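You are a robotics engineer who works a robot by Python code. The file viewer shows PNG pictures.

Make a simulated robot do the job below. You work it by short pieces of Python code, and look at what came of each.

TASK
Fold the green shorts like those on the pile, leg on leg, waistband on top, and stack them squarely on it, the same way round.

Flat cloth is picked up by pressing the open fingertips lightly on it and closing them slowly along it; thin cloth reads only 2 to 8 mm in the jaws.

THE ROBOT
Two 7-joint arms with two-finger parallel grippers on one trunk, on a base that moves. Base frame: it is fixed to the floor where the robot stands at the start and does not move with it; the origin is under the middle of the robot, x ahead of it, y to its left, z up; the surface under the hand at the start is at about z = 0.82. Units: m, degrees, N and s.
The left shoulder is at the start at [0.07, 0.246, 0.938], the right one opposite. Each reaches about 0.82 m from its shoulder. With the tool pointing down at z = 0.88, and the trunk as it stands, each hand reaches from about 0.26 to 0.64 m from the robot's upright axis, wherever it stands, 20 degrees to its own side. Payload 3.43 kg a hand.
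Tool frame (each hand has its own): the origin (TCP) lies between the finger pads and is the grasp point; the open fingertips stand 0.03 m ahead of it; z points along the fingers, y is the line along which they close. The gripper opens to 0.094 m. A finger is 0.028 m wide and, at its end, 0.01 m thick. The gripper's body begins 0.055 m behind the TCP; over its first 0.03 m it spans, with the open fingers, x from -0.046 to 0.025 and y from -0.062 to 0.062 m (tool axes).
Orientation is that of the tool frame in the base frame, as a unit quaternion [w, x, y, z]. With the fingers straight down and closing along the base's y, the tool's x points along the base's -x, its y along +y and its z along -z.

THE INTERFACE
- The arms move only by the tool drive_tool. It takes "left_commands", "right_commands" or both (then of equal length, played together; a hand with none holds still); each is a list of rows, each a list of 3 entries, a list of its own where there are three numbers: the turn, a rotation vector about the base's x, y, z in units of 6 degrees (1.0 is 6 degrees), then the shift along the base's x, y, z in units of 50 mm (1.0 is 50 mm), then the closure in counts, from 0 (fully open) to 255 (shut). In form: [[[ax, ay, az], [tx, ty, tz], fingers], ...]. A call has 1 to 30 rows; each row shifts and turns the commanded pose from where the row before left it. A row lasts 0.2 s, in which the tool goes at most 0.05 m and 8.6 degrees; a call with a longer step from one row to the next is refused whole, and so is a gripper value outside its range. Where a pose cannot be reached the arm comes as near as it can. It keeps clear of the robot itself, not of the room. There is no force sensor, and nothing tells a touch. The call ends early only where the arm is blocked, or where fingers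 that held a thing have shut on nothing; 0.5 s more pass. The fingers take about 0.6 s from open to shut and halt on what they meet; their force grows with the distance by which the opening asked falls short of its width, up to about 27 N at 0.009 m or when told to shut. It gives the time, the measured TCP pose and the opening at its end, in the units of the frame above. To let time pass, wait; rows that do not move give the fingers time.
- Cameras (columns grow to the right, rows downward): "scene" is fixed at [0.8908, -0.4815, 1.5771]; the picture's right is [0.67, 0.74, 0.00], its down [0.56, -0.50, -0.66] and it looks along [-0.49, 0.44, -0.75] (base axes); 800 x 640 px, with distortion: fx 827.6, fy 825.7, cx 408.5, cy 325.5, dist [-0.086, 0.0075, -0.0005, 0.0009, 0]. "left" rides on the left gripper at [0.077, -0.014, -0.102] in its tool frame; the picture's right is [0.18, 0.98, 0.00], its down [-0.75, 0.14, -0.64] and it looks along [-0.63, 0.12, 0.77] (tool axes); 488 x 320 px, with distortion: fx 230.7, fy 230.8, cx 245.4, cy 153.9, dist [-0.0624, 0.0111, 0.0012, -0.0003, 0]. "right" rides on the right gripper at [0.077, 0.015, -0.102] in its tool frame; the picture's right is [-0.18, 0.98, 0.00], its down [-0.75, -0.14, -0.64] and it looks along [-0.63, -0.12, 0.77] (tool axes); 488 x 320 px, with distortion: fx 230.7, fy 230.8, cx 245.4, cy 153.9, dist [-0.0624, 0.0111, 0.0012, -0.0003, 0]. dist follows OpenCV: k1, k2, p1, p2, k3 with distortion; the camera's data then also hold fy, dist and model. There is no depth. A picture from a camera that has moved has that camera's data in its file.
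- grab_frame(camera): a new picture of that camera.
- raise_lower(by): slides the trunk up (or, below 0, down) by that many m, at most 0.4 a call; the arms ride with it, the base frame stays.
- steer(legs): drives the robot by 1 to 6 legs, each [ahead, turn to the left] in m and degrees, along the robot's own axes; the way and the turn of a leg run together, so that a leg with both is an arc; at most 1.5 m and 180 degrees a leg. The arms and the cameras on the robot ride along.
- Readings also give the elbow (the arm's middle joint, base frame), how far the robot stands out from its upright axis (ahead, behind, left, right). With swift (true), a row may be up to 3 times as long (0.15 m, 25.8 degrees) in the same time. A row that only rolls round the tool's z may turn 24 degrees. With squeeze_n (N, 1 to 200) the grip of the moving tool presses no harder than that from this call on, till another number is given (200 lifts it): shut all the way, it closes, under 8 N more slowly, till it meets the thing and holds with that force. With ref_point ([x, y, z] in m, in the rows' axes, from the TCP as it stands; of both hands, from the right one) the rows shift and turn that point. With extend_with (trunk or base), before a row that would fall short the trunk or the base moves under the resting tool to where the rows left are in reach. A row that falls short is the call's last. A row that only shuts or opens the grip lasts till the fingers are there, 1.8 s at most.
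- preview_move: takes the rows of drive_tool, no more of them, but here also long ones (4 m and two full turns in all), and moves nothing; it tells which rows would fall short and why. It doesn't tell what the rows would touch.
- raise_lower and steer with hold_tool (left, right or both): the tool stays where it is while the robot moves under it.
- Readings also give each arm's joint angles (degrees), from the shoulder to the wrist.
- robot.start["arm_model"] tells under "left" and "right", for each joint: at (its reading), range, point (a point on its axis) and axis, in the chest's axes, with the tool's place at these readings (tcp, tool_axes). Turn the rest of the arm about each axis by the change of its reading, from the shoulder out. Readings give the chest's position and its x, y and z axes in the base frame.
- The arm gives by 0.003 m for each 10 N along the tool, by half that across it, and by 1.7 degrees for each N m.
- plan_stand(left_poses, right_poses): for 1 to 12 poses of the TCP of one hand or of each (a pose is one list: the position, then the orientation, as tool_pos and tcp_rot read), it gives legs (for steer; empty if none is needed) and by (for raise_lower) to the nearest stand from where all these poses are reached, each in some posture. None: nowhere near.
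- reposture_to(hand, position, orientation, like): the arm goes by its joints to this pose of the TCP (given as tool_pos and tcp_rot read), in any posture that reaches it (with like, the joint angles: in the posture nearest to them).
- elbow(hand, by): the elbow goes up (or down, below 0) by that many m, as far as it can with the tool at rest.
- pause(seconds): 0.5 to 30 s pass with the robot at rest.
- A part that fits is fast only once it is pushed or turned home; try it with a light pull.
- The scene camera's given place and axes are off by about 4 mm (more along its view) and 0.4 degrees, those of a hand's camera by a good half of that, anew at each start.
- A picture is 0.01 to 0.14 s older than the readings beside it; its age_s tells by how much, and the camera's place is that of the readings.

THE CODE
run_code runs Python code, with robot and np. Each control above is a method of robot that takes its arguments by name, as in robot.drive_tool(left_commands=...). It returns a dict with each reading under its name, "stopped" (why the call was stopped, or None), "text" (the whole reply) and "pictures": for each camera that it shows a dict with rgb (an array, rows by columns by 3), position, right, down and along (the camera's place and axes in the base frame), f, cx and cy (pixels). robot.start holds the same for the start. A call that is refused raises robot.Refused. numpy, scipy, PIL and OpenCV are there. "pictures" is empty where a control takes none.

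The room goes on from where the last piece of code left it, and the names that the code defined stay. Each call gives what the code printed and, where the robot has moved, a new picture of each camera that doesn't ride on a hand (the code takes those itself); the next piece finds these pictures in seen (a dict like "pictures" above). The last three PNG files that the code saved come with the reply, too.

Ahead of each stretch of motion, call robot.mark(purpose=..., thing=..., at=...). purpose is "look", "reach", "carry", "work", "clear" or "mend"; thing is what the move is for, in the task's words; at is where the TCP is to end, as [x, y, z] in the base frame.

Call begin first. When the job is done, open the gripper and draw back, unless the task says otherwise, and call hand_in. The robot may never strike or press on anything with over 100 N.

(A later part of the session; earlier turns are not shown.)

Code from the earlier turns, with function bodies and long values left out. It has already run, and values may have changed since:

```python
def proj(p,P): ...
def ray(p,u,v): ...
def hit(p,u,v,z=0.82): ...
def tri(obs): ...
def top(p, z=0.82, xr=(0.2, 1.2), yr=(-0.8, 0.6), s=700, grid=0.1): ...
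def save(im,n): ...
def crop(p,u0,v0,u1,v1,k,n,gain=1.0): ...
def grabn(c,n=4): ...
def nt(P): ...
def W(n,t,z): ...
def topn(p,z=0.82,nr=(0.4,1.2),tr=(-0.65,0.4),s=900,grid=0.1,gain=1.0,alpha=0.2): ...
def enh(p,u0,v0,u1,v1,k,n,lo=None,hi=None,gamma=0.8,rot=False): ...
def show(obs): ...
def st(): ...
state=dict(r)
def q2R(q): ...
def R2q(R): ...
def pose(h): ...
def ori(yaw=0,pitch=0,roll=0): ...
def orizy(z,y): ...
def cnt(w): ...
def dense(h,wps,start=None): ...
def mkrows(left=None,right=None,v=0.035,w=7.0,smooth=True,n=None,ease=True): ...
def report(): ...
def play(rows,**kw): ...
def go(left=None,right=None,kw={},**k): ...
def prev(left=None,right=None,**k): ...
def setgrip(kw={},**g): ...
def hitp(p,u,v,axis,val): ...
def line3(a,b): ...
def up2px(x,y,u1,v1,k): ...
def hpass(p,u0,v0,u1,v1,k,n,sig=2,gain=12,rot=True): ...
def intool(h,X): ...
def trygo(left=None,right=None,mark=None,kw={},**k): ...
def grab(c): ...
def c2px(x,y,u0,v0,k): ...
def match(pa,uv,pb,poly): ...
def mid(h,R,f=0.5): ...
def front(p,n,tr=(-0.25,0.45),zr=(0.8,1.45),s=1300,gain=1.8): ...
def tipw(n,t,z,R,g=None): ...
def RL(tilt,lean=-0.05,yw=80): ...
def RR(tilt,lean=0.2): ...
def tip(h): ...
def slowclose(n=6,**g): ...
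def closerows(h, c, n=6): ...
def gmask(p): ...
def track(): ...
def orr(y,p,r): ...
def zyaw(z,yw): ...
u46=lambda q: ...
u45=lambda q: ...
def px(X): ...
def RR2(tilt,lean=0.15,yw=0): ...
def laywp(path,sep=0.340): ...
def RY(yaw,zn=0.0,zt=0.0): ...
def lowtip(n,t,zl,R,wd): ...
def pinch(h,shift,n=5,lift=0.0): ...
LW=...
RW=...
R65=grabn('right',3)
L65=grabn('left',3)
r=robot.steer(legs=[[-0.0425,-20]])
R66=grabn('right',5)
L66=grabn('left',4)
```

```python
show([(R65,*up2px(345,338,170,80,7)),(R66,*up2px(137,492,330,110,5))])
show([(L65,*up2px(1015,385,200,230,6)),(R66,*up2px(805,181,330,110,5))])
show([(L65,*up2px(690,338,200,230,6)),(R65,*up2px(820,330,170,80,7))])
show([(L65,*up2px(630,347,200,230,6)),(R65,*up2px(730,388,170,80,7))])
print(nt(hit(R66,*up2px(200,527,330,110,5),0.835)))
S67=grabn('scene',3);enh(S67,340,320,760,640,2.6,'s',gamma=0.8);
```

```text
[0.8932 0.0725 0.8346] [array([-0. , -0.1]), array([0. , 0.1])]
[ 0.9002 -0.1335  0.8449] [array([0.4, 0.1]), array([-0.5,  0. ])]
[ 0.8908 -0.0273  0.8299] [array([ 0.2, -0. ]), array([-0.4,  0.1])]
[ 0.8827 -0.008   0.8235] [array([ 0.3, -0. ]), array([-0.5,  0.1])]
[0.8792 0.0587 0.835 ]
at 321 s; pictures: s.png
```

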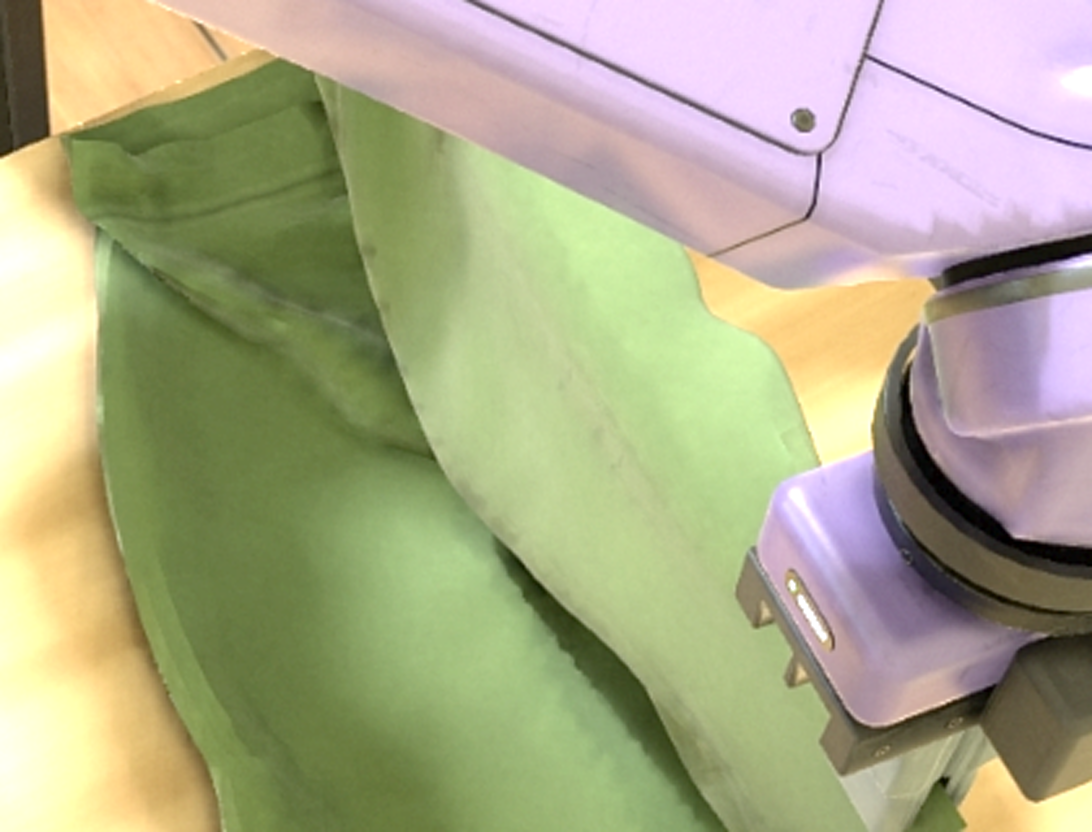

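```python
LW=[tipw(0.476,0.06,0.955,RY(-32,0.14,-0.03),255),tipw(0.472,0.022,0.925,RY(-58,0.12,0.0),255)]
RW=[tipw(0.888,-0.065,1.012,RY(-5,0.16,0.2),255),tipw(0.887,-0.115,0.958,RY(0,0.24,0.42),255)]
LW2=[tipw(0.472,-0.005,0.885,RY(-78,0.1,0.0),255),tipw(0.472,-0.016,0.848,RY(-90,0.08,0.0),255)]
RW2=[tipw(0.884,-0.15,0.90,RY(0,0.28,0.55),255),tipw(0.882,-0.16,0.858,RY(0,0.3,0.58),255)]
prev(LW+LW2,RW+RW2,w=8)
ok=trygo(LW,RW,('work','green shorts: fold leg on leg',RW2[-1][0]),v=0.025,w=8)
print(np.linalg.norm(tip('left')-tip('right')))
S68=grabn('scene',2);R68=grabn('right',5);L68=grabn('left',4)
enh(R68,0,0,488,200,2.4,'r',gamma=0.9,hi=150,rot=True);enh(L68,0,0,488,260,2.4,'l',gamma=0.9,hi=150,rot=True)
enh(S68,340,260,800,640,2.4,'s',gamma=0.8);
```

```text
12 left hand would fall short: row 11, 12 (row 11: the arm would meet the robot's body; short by 0.008 m and 3.0 degrees; another posture of the arm reaches the last pose; with extend_with the robot looks for a place from which the rows are in reach)
left [0.4691 0.0202 0.9553] z [ 0.12 -0.   -0.99] y [0.84 0.53 0.1 ] w 0.0062 j [113.0, -6.4, 72.0, 121.7, 72.2, 73.9, -153.0] el [0.48 0.32 1.3 ]
right [ 0.879  -0.1269  0.9845] z [ 0.21  0.38 -0.9 ] y [-0.09  0.93  0.37] w 0.0037 j [130.5, 63.7, 31.7, 95.3, -47.5, -52.6, 43.5] el [ 0.58 -0.38  1.27]
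t 323.3 chest [0.2266 0.0286 1.1973] stopped None
0.43567043230422375
at 323 s; pictures: scene, r.png, l.png, s.png
```

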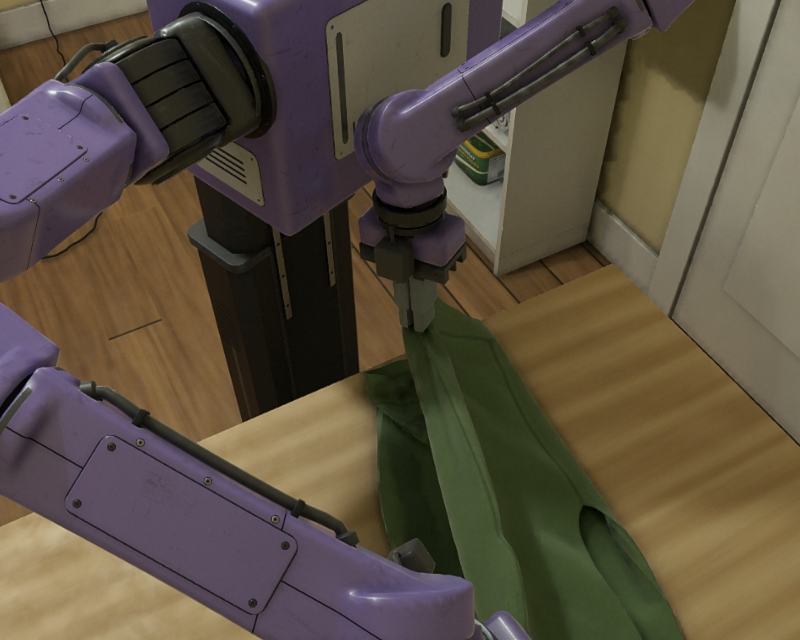

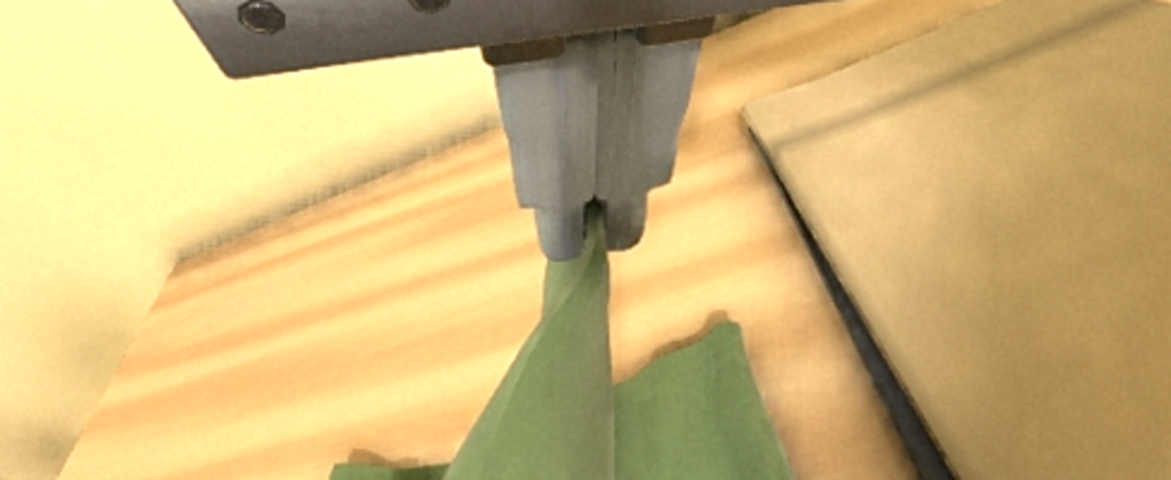

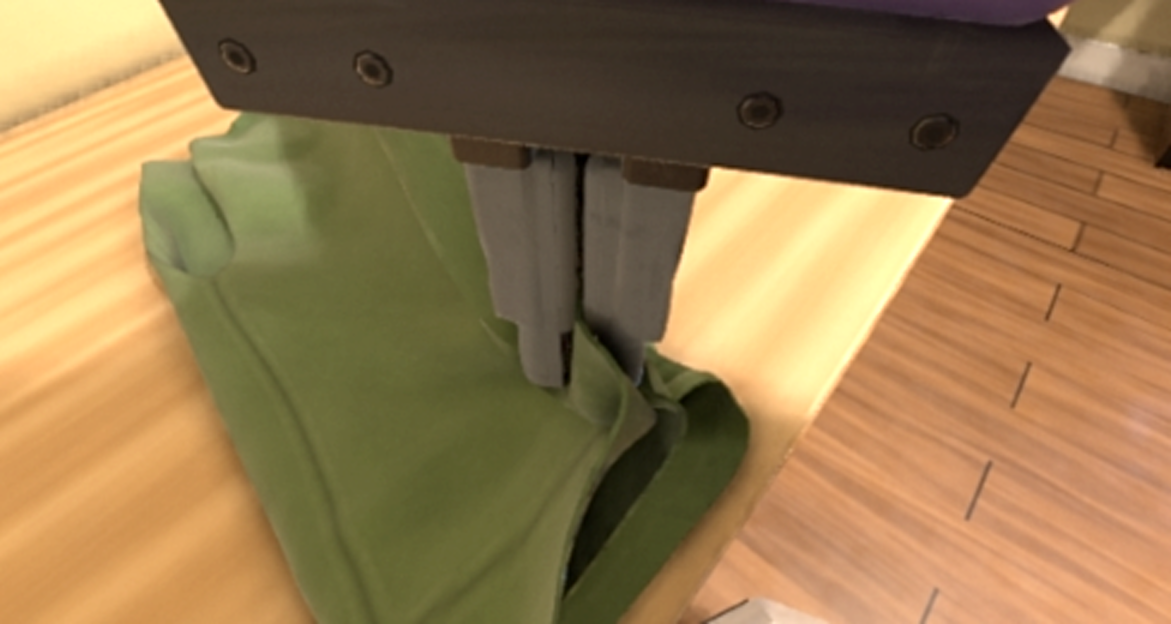

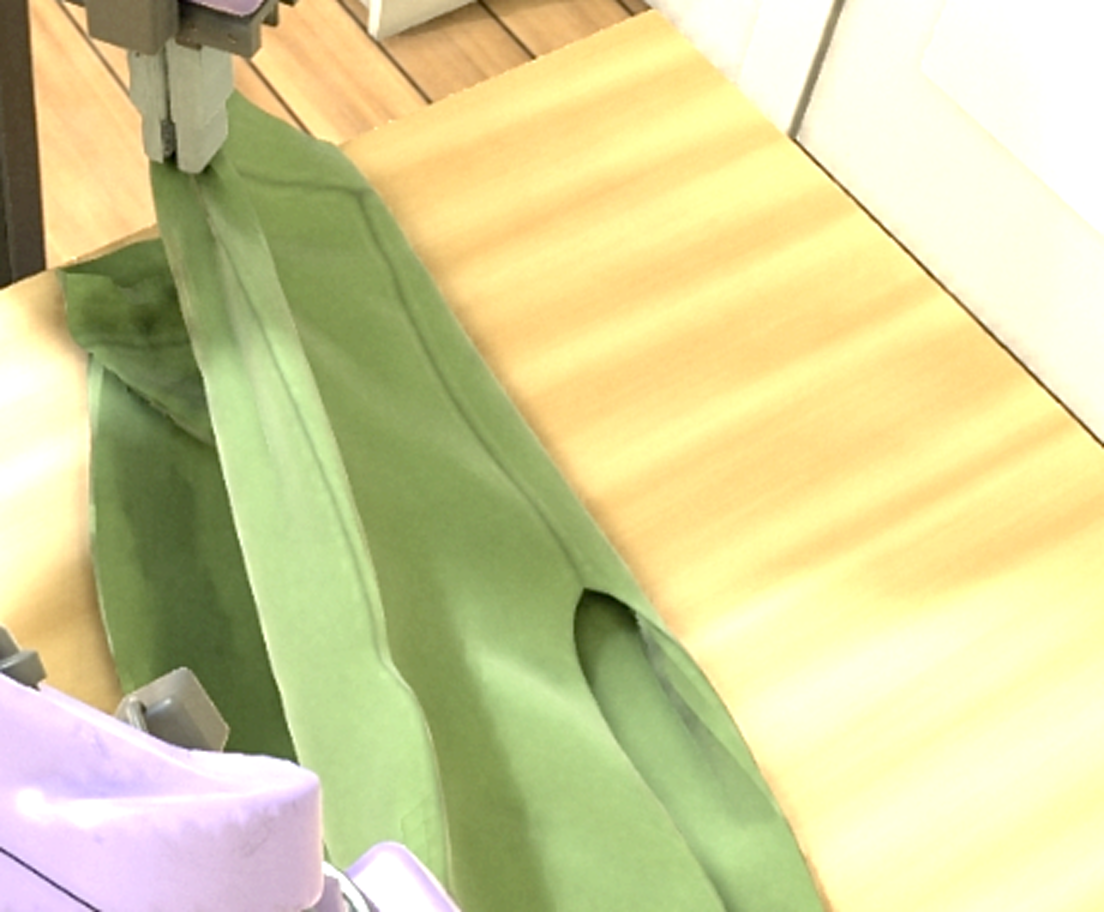

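```python
a=topn(S68,0.835,(0.40,0.95),(-0.2,0.25),1500,0.05,2.2)
b=topn(L68,0.835,(0.40,0.95),(-0.2,0.25),1500,0.05,2.0)
save(np.hstack([a,b]),'t')
cs=lambda x,y:(S68,*c2px(x,y,340,260,2.4)); cl=lambda x,y:(L68,*up2px(x,y,488,260,2.4))
print('crotch');show([cs(585,590),cl(213,277)])
print('flap edge');
for x,y in ((295,320),(350,480),(385,640),(440,780)):
    print([np.round(nt(hit(*cs(x,y),z)),3).tolist() for z in (0.89,0.91,0.93)])
```

```text
crotch
[0.7052 0.0804 0.8444] [array([ 1.3, -0.5]), array([-1.2,  0.2])]
flap edge
[[0.555, 0.027, 0.89], [0.567, 0.018, 0.91], [0.58, 0.01, 0.93]]
[[0.635, 0.004, 0.89], [0.645, -0.004, 0.91], [0.655, -0.011, 0.93]]
[[0.702, -0.022, 0.89], [0.71, -0.029, 0.91], [0.718, -0.036, 0.93]]
[[0.76, -0.035, 0.89], [0.766, -0.042, 0.91], [0.772, -0.049, 0.93]]
at 323 s; pictures: t.png
```

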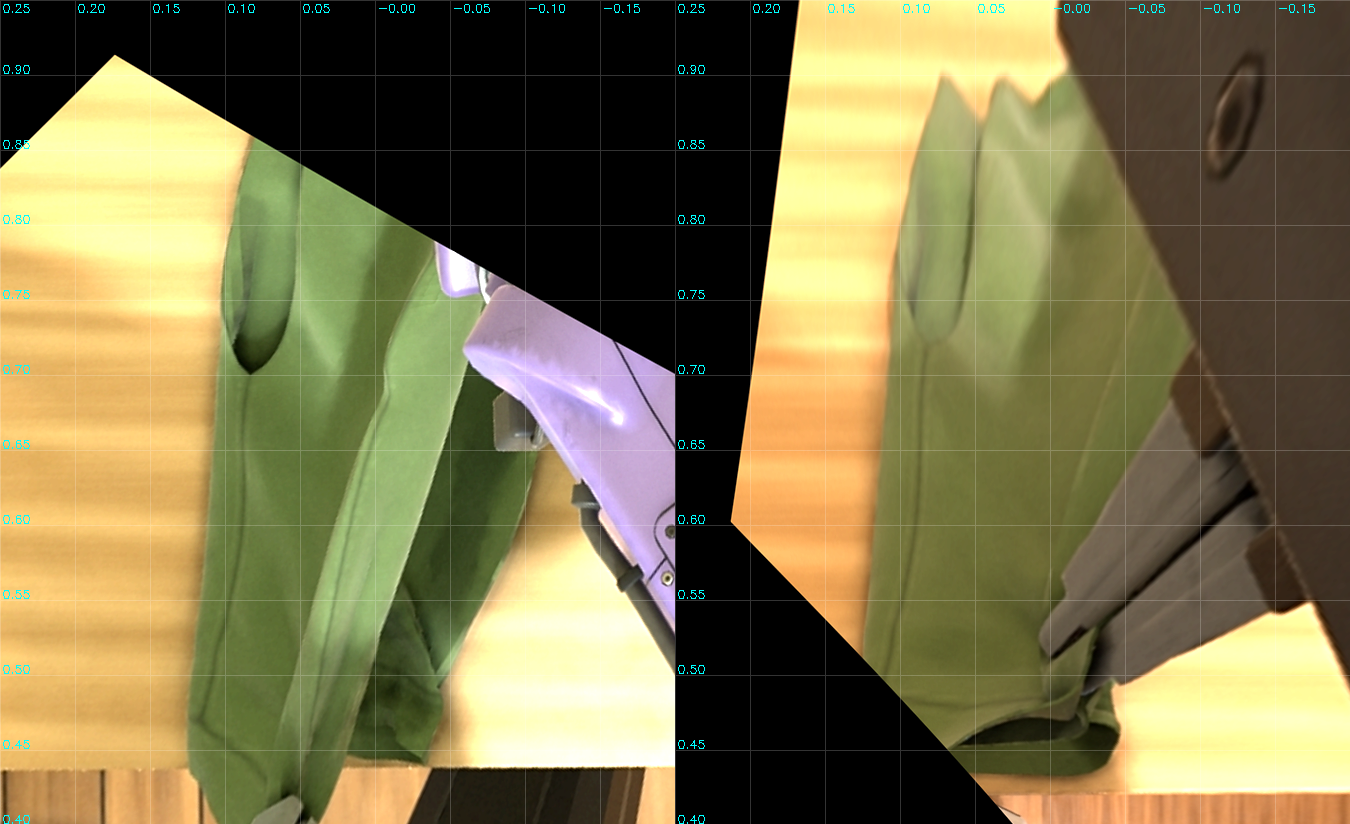

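```python
LW=[tipw(0.474,0.09,0.972,RY(-42,0.12,-0.03),255),tipw(0.476,0.172,0.988,RY(-22,0.1,-0.08),255)]
RW=[tipw(0.886,0.01,1.045,RY(0,0.18,0.22),255),tipw(0.888,0.15,1.072,RY(0,0.14,0.08),255)]
ok=trygo(LW,RW,('mend','green shorts: bring the fold back to the centre line',RW[-1][0]),v=0.03,w=8)
print(np.linalg.norm(tip('left')-tip('right')))
S69=grabn('scene',2);R69=grabn('right',5);L69=grabn('left',4)
enh(R69,0,0,488,200,2.4,'r',gamma=0.9,hi=150,rot=True);enh(L69,0,0,488,260,2.4,'l',gamma=0.9,hi=150,rot=True)
save(np.hstack([topn(S69,0.826,(0.40,0.95),(-0.2,0.25),1400,0.05,2.2),topn(L69,0.826,(0.40,0.95),(-0.2,0.25),1400,0.05,2.0)]),'t')
```

```text
left [0.4723 0.1746 1.0173] z [ 0.1  -0.08 -0.99] y [ 0.38  0.93 -0.04] w 0.0062 j [119.5, 35.7, 69.4, 142.2, 76.6, 76.5, -141.3] el [0.37 0.5  1.31]
right [0.8849 0.1478 1.1022] z [ 0.14  0.09 -0.99] y [-0.01  1.    0.09] w 0.0036 j [121.0, 7.1, 43.0, 54.9, -19.0, -83.4, 73.4] el [ 0.63 -0.11  1.33]
t 326.6 chest [0.2265 0.0288 1.1978] stopped None
0.4231556443233152
at 327 s; pictures: scene, r.png, l.png, t.png
```

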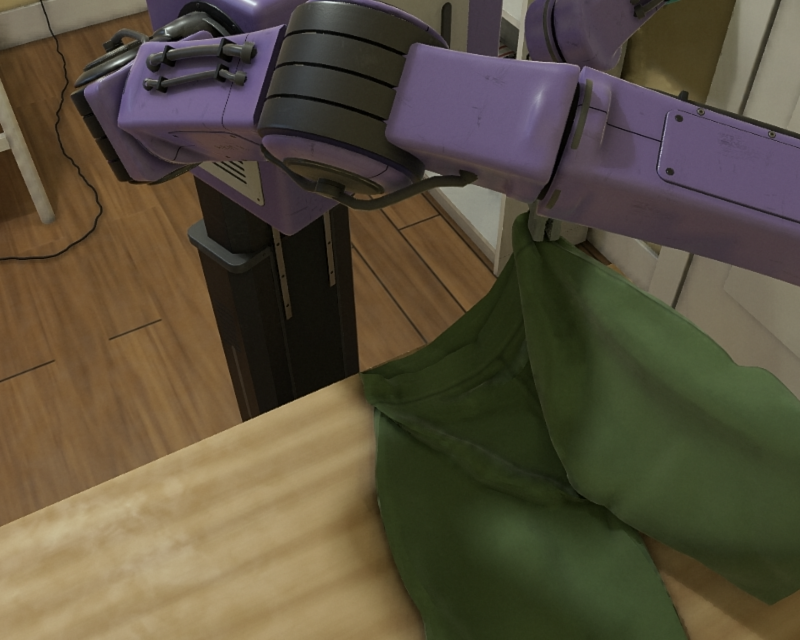

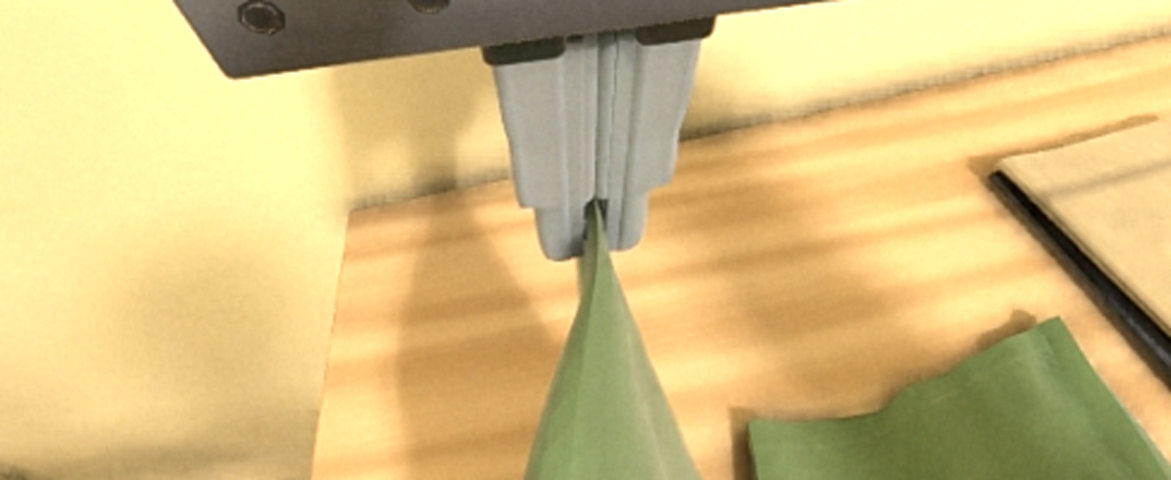

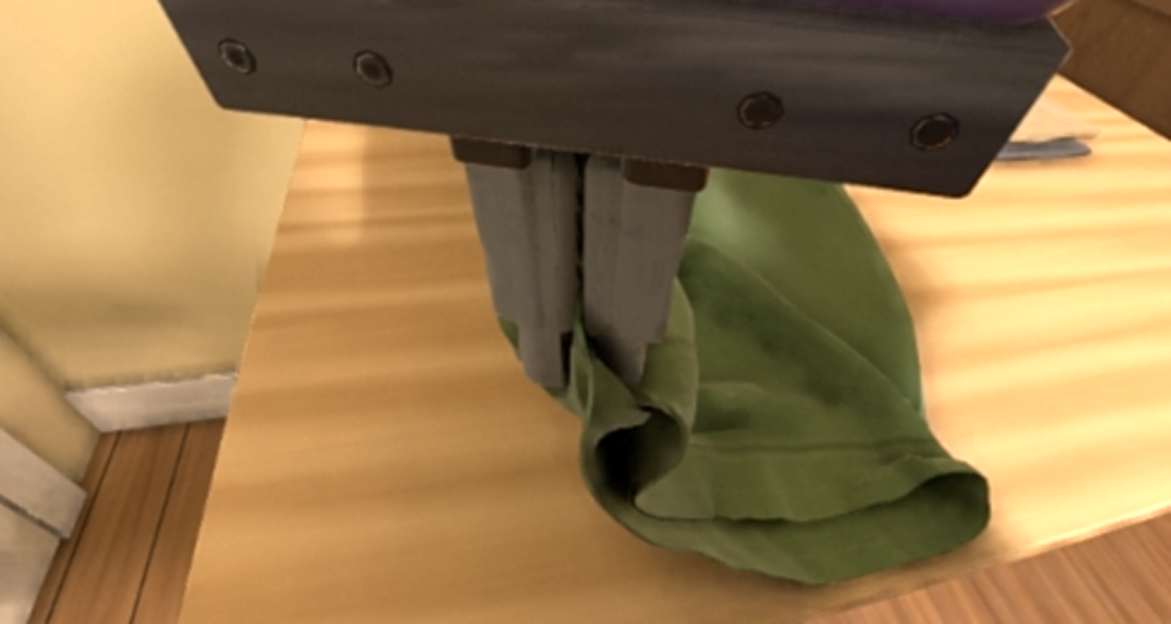

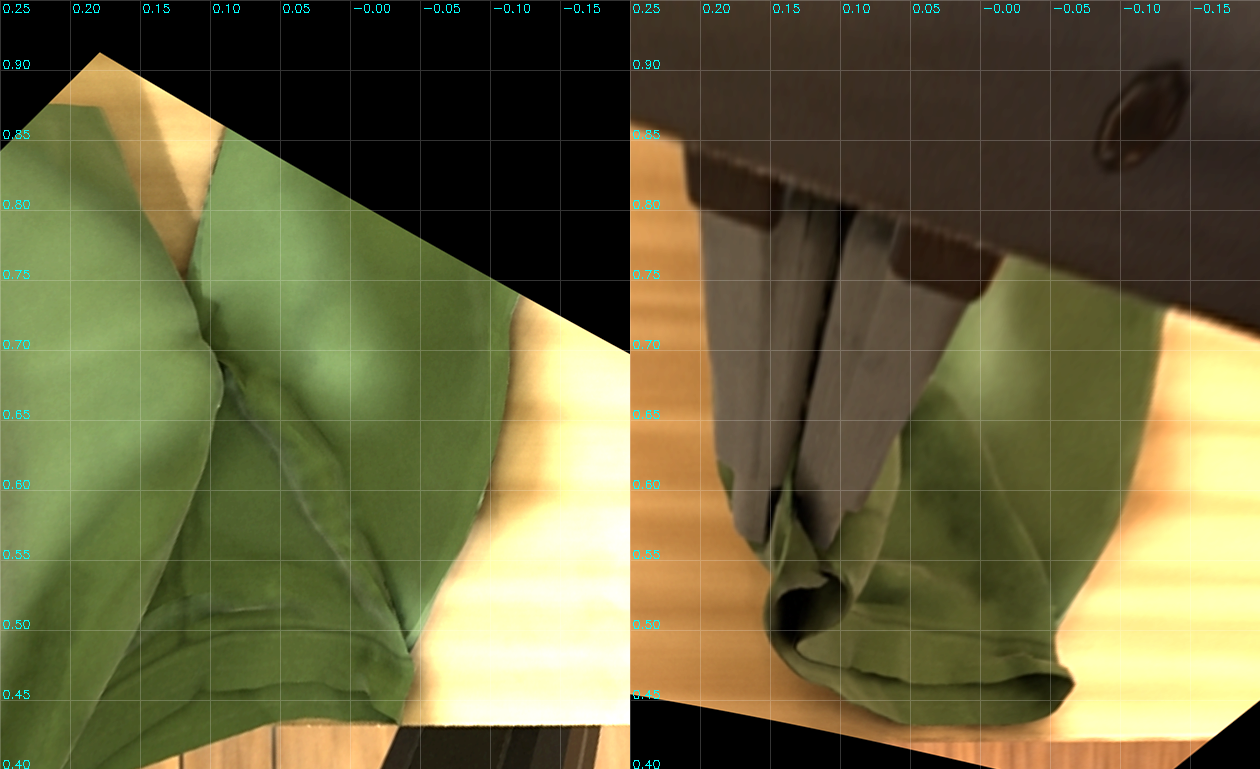

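```python
LW=[tipw(0.470,0.185,0.992,RY(-22,0.06,-0.12),255)]
RW=[tipw(0.899,0.185,1.072,RY(0,0.18,0.08),255)]
ok=trygo(LW,RW,('mend','green shorts: bring the fold back to the centre line',RW[-1][0]),v=0.015,w=8)
print(np.linalg.norm(tip('left')-tip('right')))
S70=grabn('scene',2);R70=grabn('right',5);L70=grabn('left',4)
enh(S70,340,200,800,640,2.4,'s',gamma=0.8)
save(np.hstack([topn(S70,0.826,(0.40,0.95),(-0.2,0.25),1400,0.05,2.2),topn(L70,0.826,(0.40,0.95),(-0.2,0.25),1400,0.05,2.0)]),'t')
```

```text
left [0.4689 0.1888 1.0219] z [ 0.06 -0.12 -0.99] y [ 0.38  0.92 -0.08] w 0.0063 j [119.7, 41.3, 68.7, 142.9, 79.5, 76.6, -147.2] el [0.35 0.51 1.3 ]
right [0.8929 0.1823 1.1008] z [ 0.17  0.07 -0.98] y [-0.02  1.    0.07] w 0.0036 j [115.8, -0.7, 43.1, 42.0, -17.1, -87.3, 73.5] el [ 0.62 -0.07  1.3 ]
t 329.1 chest [0.2265 0.0284 1.1978] stopped None
0.4344453432036845
at 329 s; pictures: scene, s.png, t.png
```

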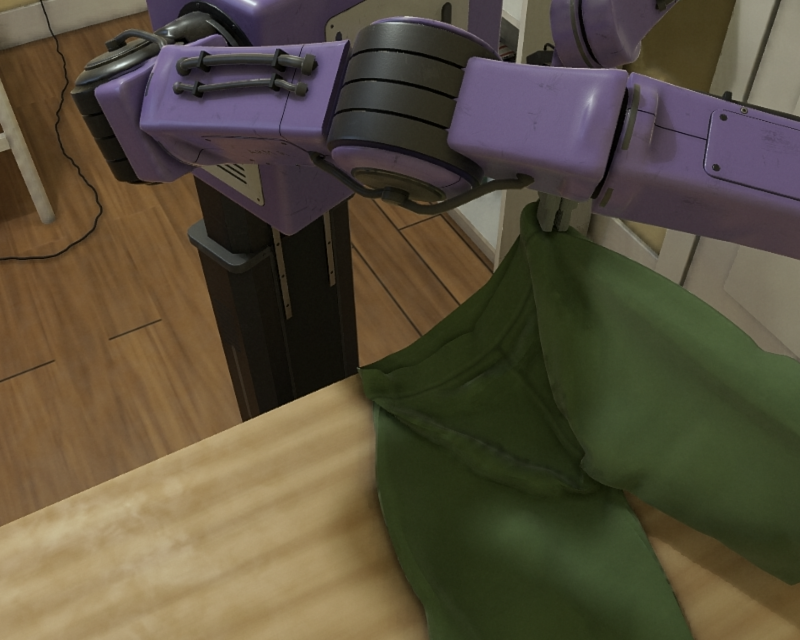

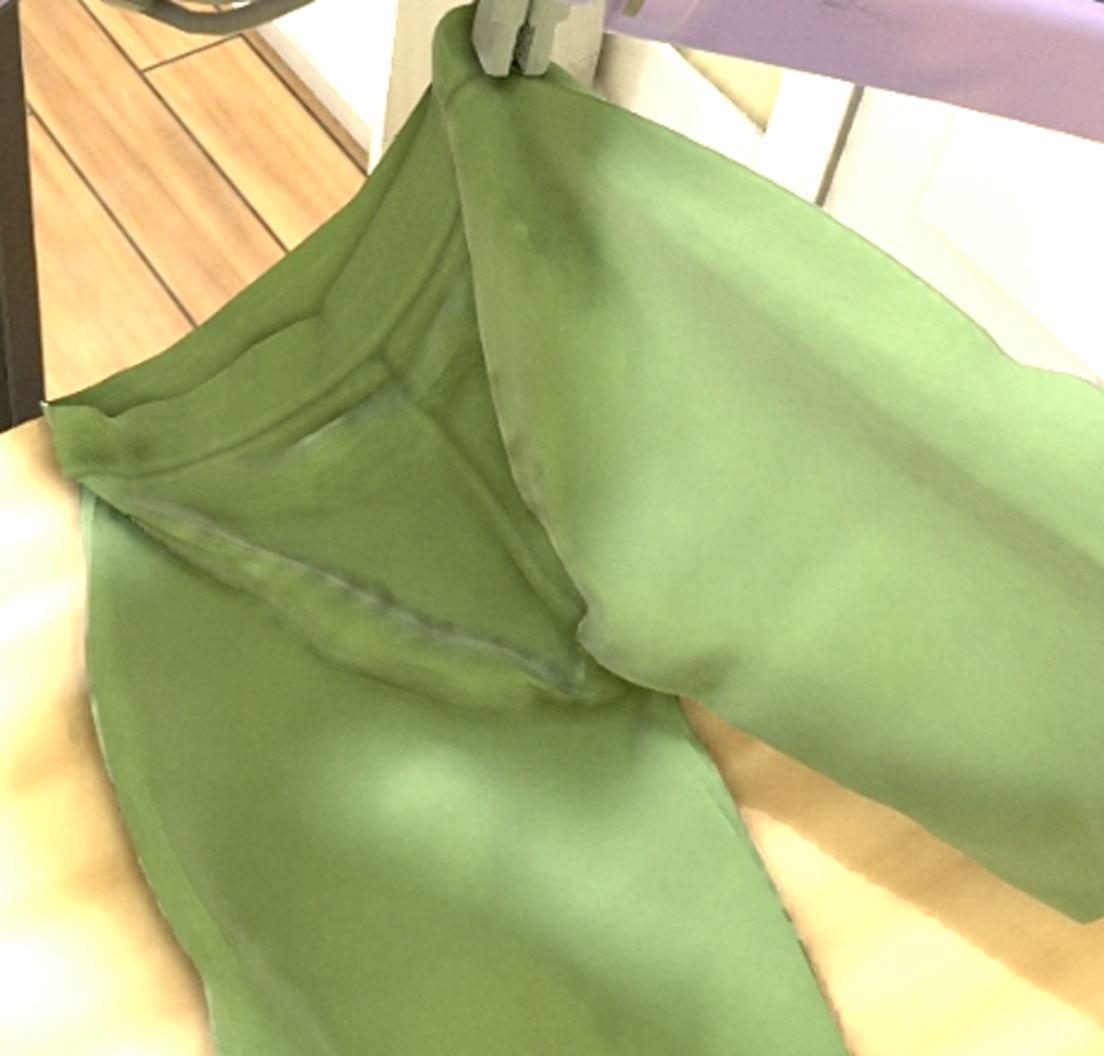

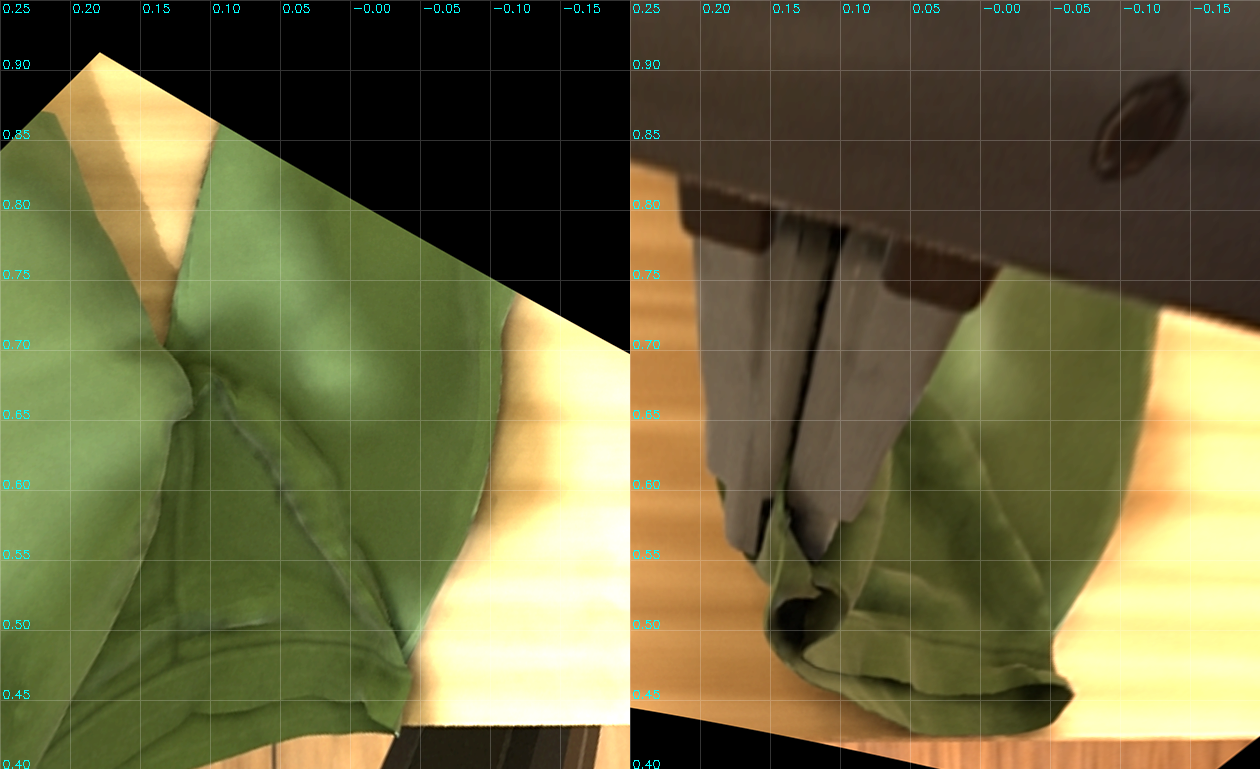

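```python
print(nt(hit(R69,*up2px(1058,318,488,200,2.4),0.843)),nt(hit(R69,*up2px(750,422,488,200,2.4),0.834)))
LW=[tipw(0.468,0.137,0.973,RY(-26,0.06,-0.08),255),tipw(0.467,0.092,0.933,RY(-40,0.04,-0.04),255),tipw(0.465,0.03,0.881,RY(-62,-0.02,0.0),255),tipw(0.464,-0.018,0.850,RY(-78,-0.07,0.0),255)]
RW=[tipw(0.891,0.11,1.069,RY(0,0.17,0.12),255),tipw(0.882,0.043,1.048,RY(0,0.18,0.25),255),tipw(0.883,-0.055,0.956,RY(0,0.24,0.45),255),tipw(0.877,-0.149,0.862,RY(0,0.3,0.6),255)]
ok=trygo(LW,RW,('work','green shorts: fold leg on leg',RW[-1][0]),v=0.022,w=8)
print(np.linalg.norm(tip('left')-tip('right')))
S71=grabn('scene',2);R71=grabn('right',5);L71=grabn('left',4)
enh(S71,300,260,800,640,2.3,'s',gamma=0.8)
save(np.vstack([enh(R71,0,0,488,200,2.2,None,gamma=0.9,hi=150,rot=True),enh(L71,0,0,488,260,2.2,None,gamma=0.9,hi=150,rot=True)]),'h')
save(np.hstack([topn(S71,0.835,(0.40,0.95),(-0.2,0.25),1400,0.05,2.2),topn(L71,0.835,(0.40,0.95),(-0.2,0.25),1400,0.05,2.0)]),'t')
```

```text
[ 0.8992 -0.1313  0.843 ] [0.8895 0.0745 0.834 ]
NOT MOVED: left hand would fall short: row 19, 20, 21 (row 19: joint 7 at its end (1 is at the shoulder); short by 0.006 m and 2.0 degrees; another posture of the arm reaches the last pose; with extend_with the robot looks for a place from which the rows are in reach)
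0.4344453432036845
at 329 s; pictures: scene, s.png, h.png, t.png
```

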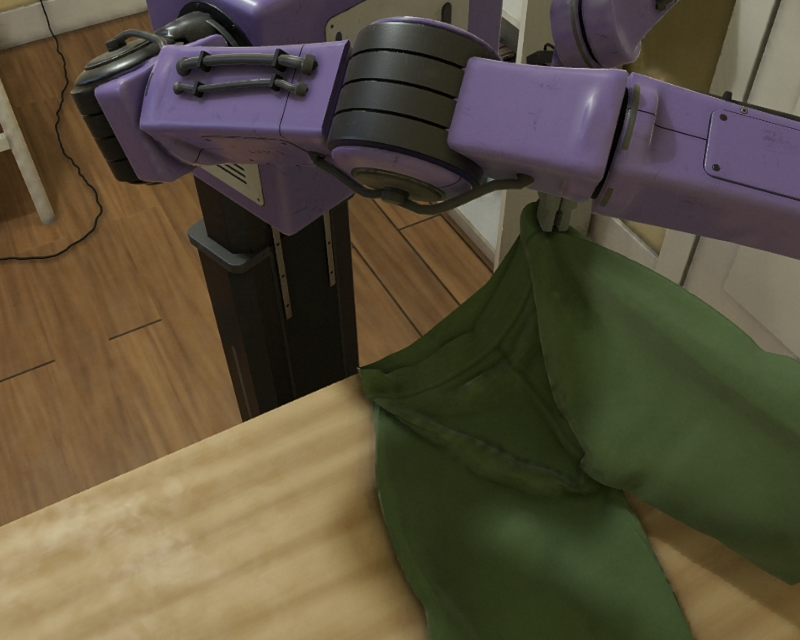

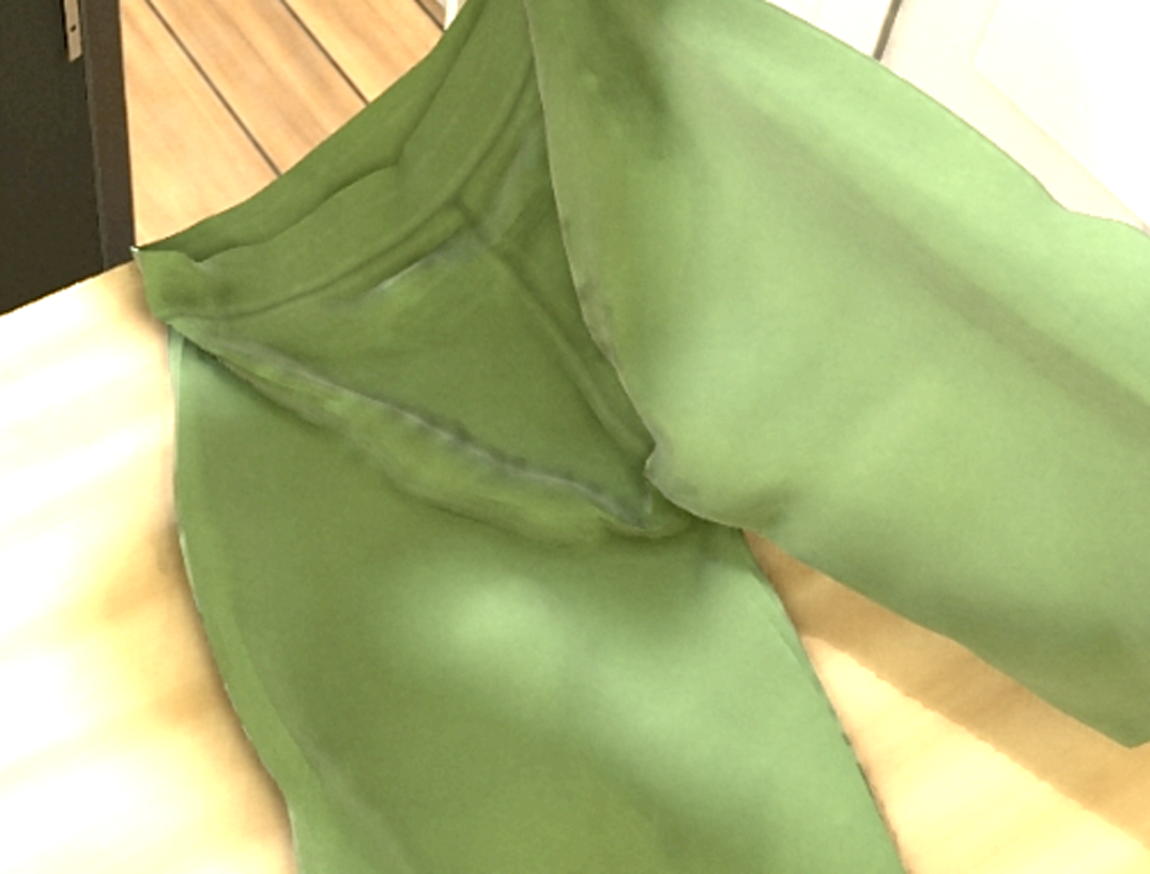

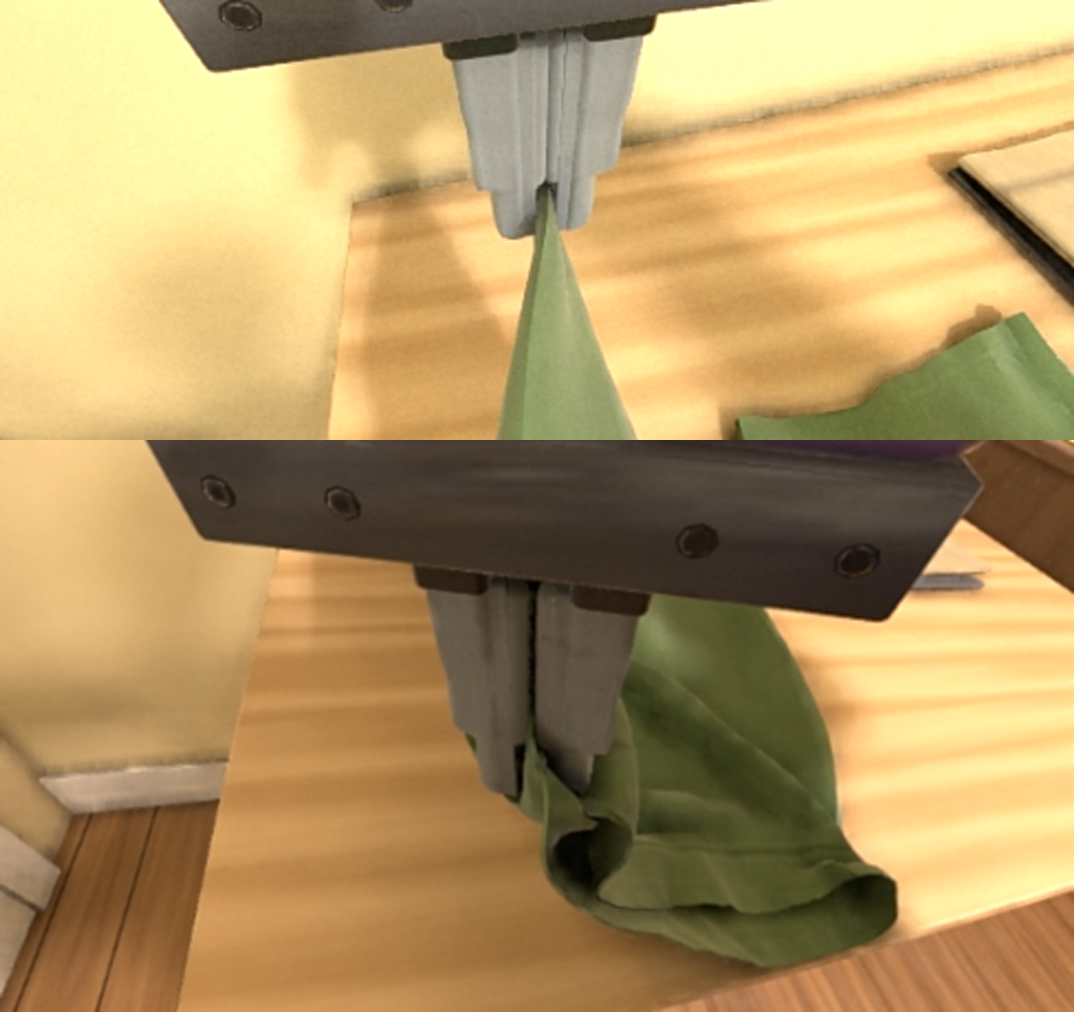

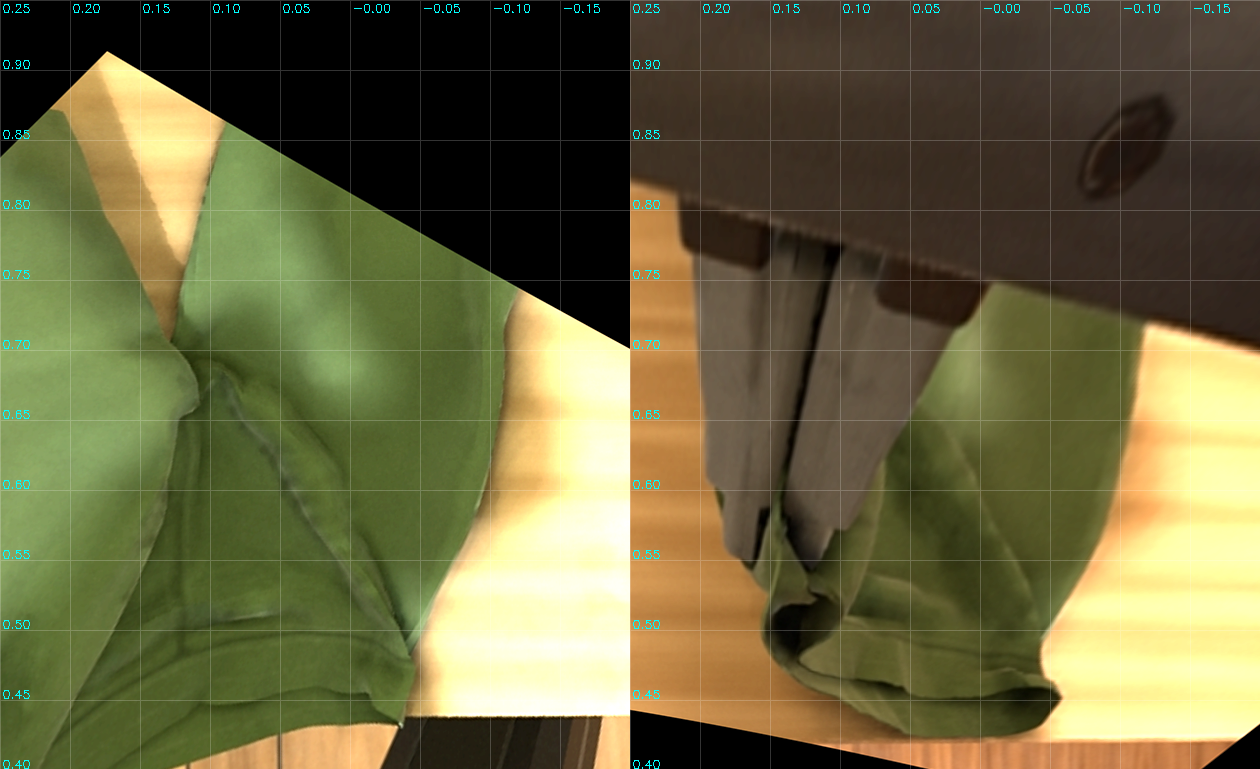

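```python
for yw in (-73,-70,-66):
    LW=[tipw(0.468,0.137,0.973,RY(-26,0.06,-0.08),255),tipw(0.467,0.092,0.933,RY(-38,0.04,-0.04),255),tipw(0.465,0.03,0.881,RY(-57,0.0,0.0),255),tipw(0.464,-0.018,0.850,RY(yw,-0.04,0.0),255)]
    ok=trygo(LW,RW,('work','green shorts: fold leg on leg',RW[-1][0]),v=0.022,w=8)
    if ok: break
print(np.linalg.norm(tip('left')-tip('right')))
S71=grabn('scene',2);R71=grabn('right',5);L71=grabn('left',4)
enh(S71,300,260,800,640,2.3,'s',gamma=0.8)
save(np.vstack([enh(R71,0,0,488,200,2.2,None,gamma=0.9,hi=150,rot=True),enh(L71,0,0,488,260,2.2,None,gamma=0.9,hi=150,rot=True)]),'h')
save(np.hstack([topn(S71,0.835,(0.40,0.95),(-0.2,0.25),1400,0.05,2.2),topn(L71,0.835,(0.40,0.95),(-0.2,0.25),1400,0.05,2.0)]),'t')
```

```text
left [ 0.4654 -0.0179  0.8796] z [-0.04  0.   -1.  ] y [ 0.95  0.3  -0.04] w 0.0062 j [103.0, -17.5, 63.8, 106.8, 78.5, 67.8, -172.4] el [0.5  0.27 1.25]
right [ 0.8703 -0.1637  0.8874] z [ 0.25  0.5  -0.83] y [-0.14  0.87  0.48] w 0.0037 j [112.3, 71.2, 37.0, 91.5, -42.7, -36.7, 17.1] el [ 0.57 -0.4   1.22]
t 333.9 chest [0.2263 0.0278 1.198 ] stopped None
0.4341035655231719
at 334 s; pictures: scene, s.png, h.png, t.png
```

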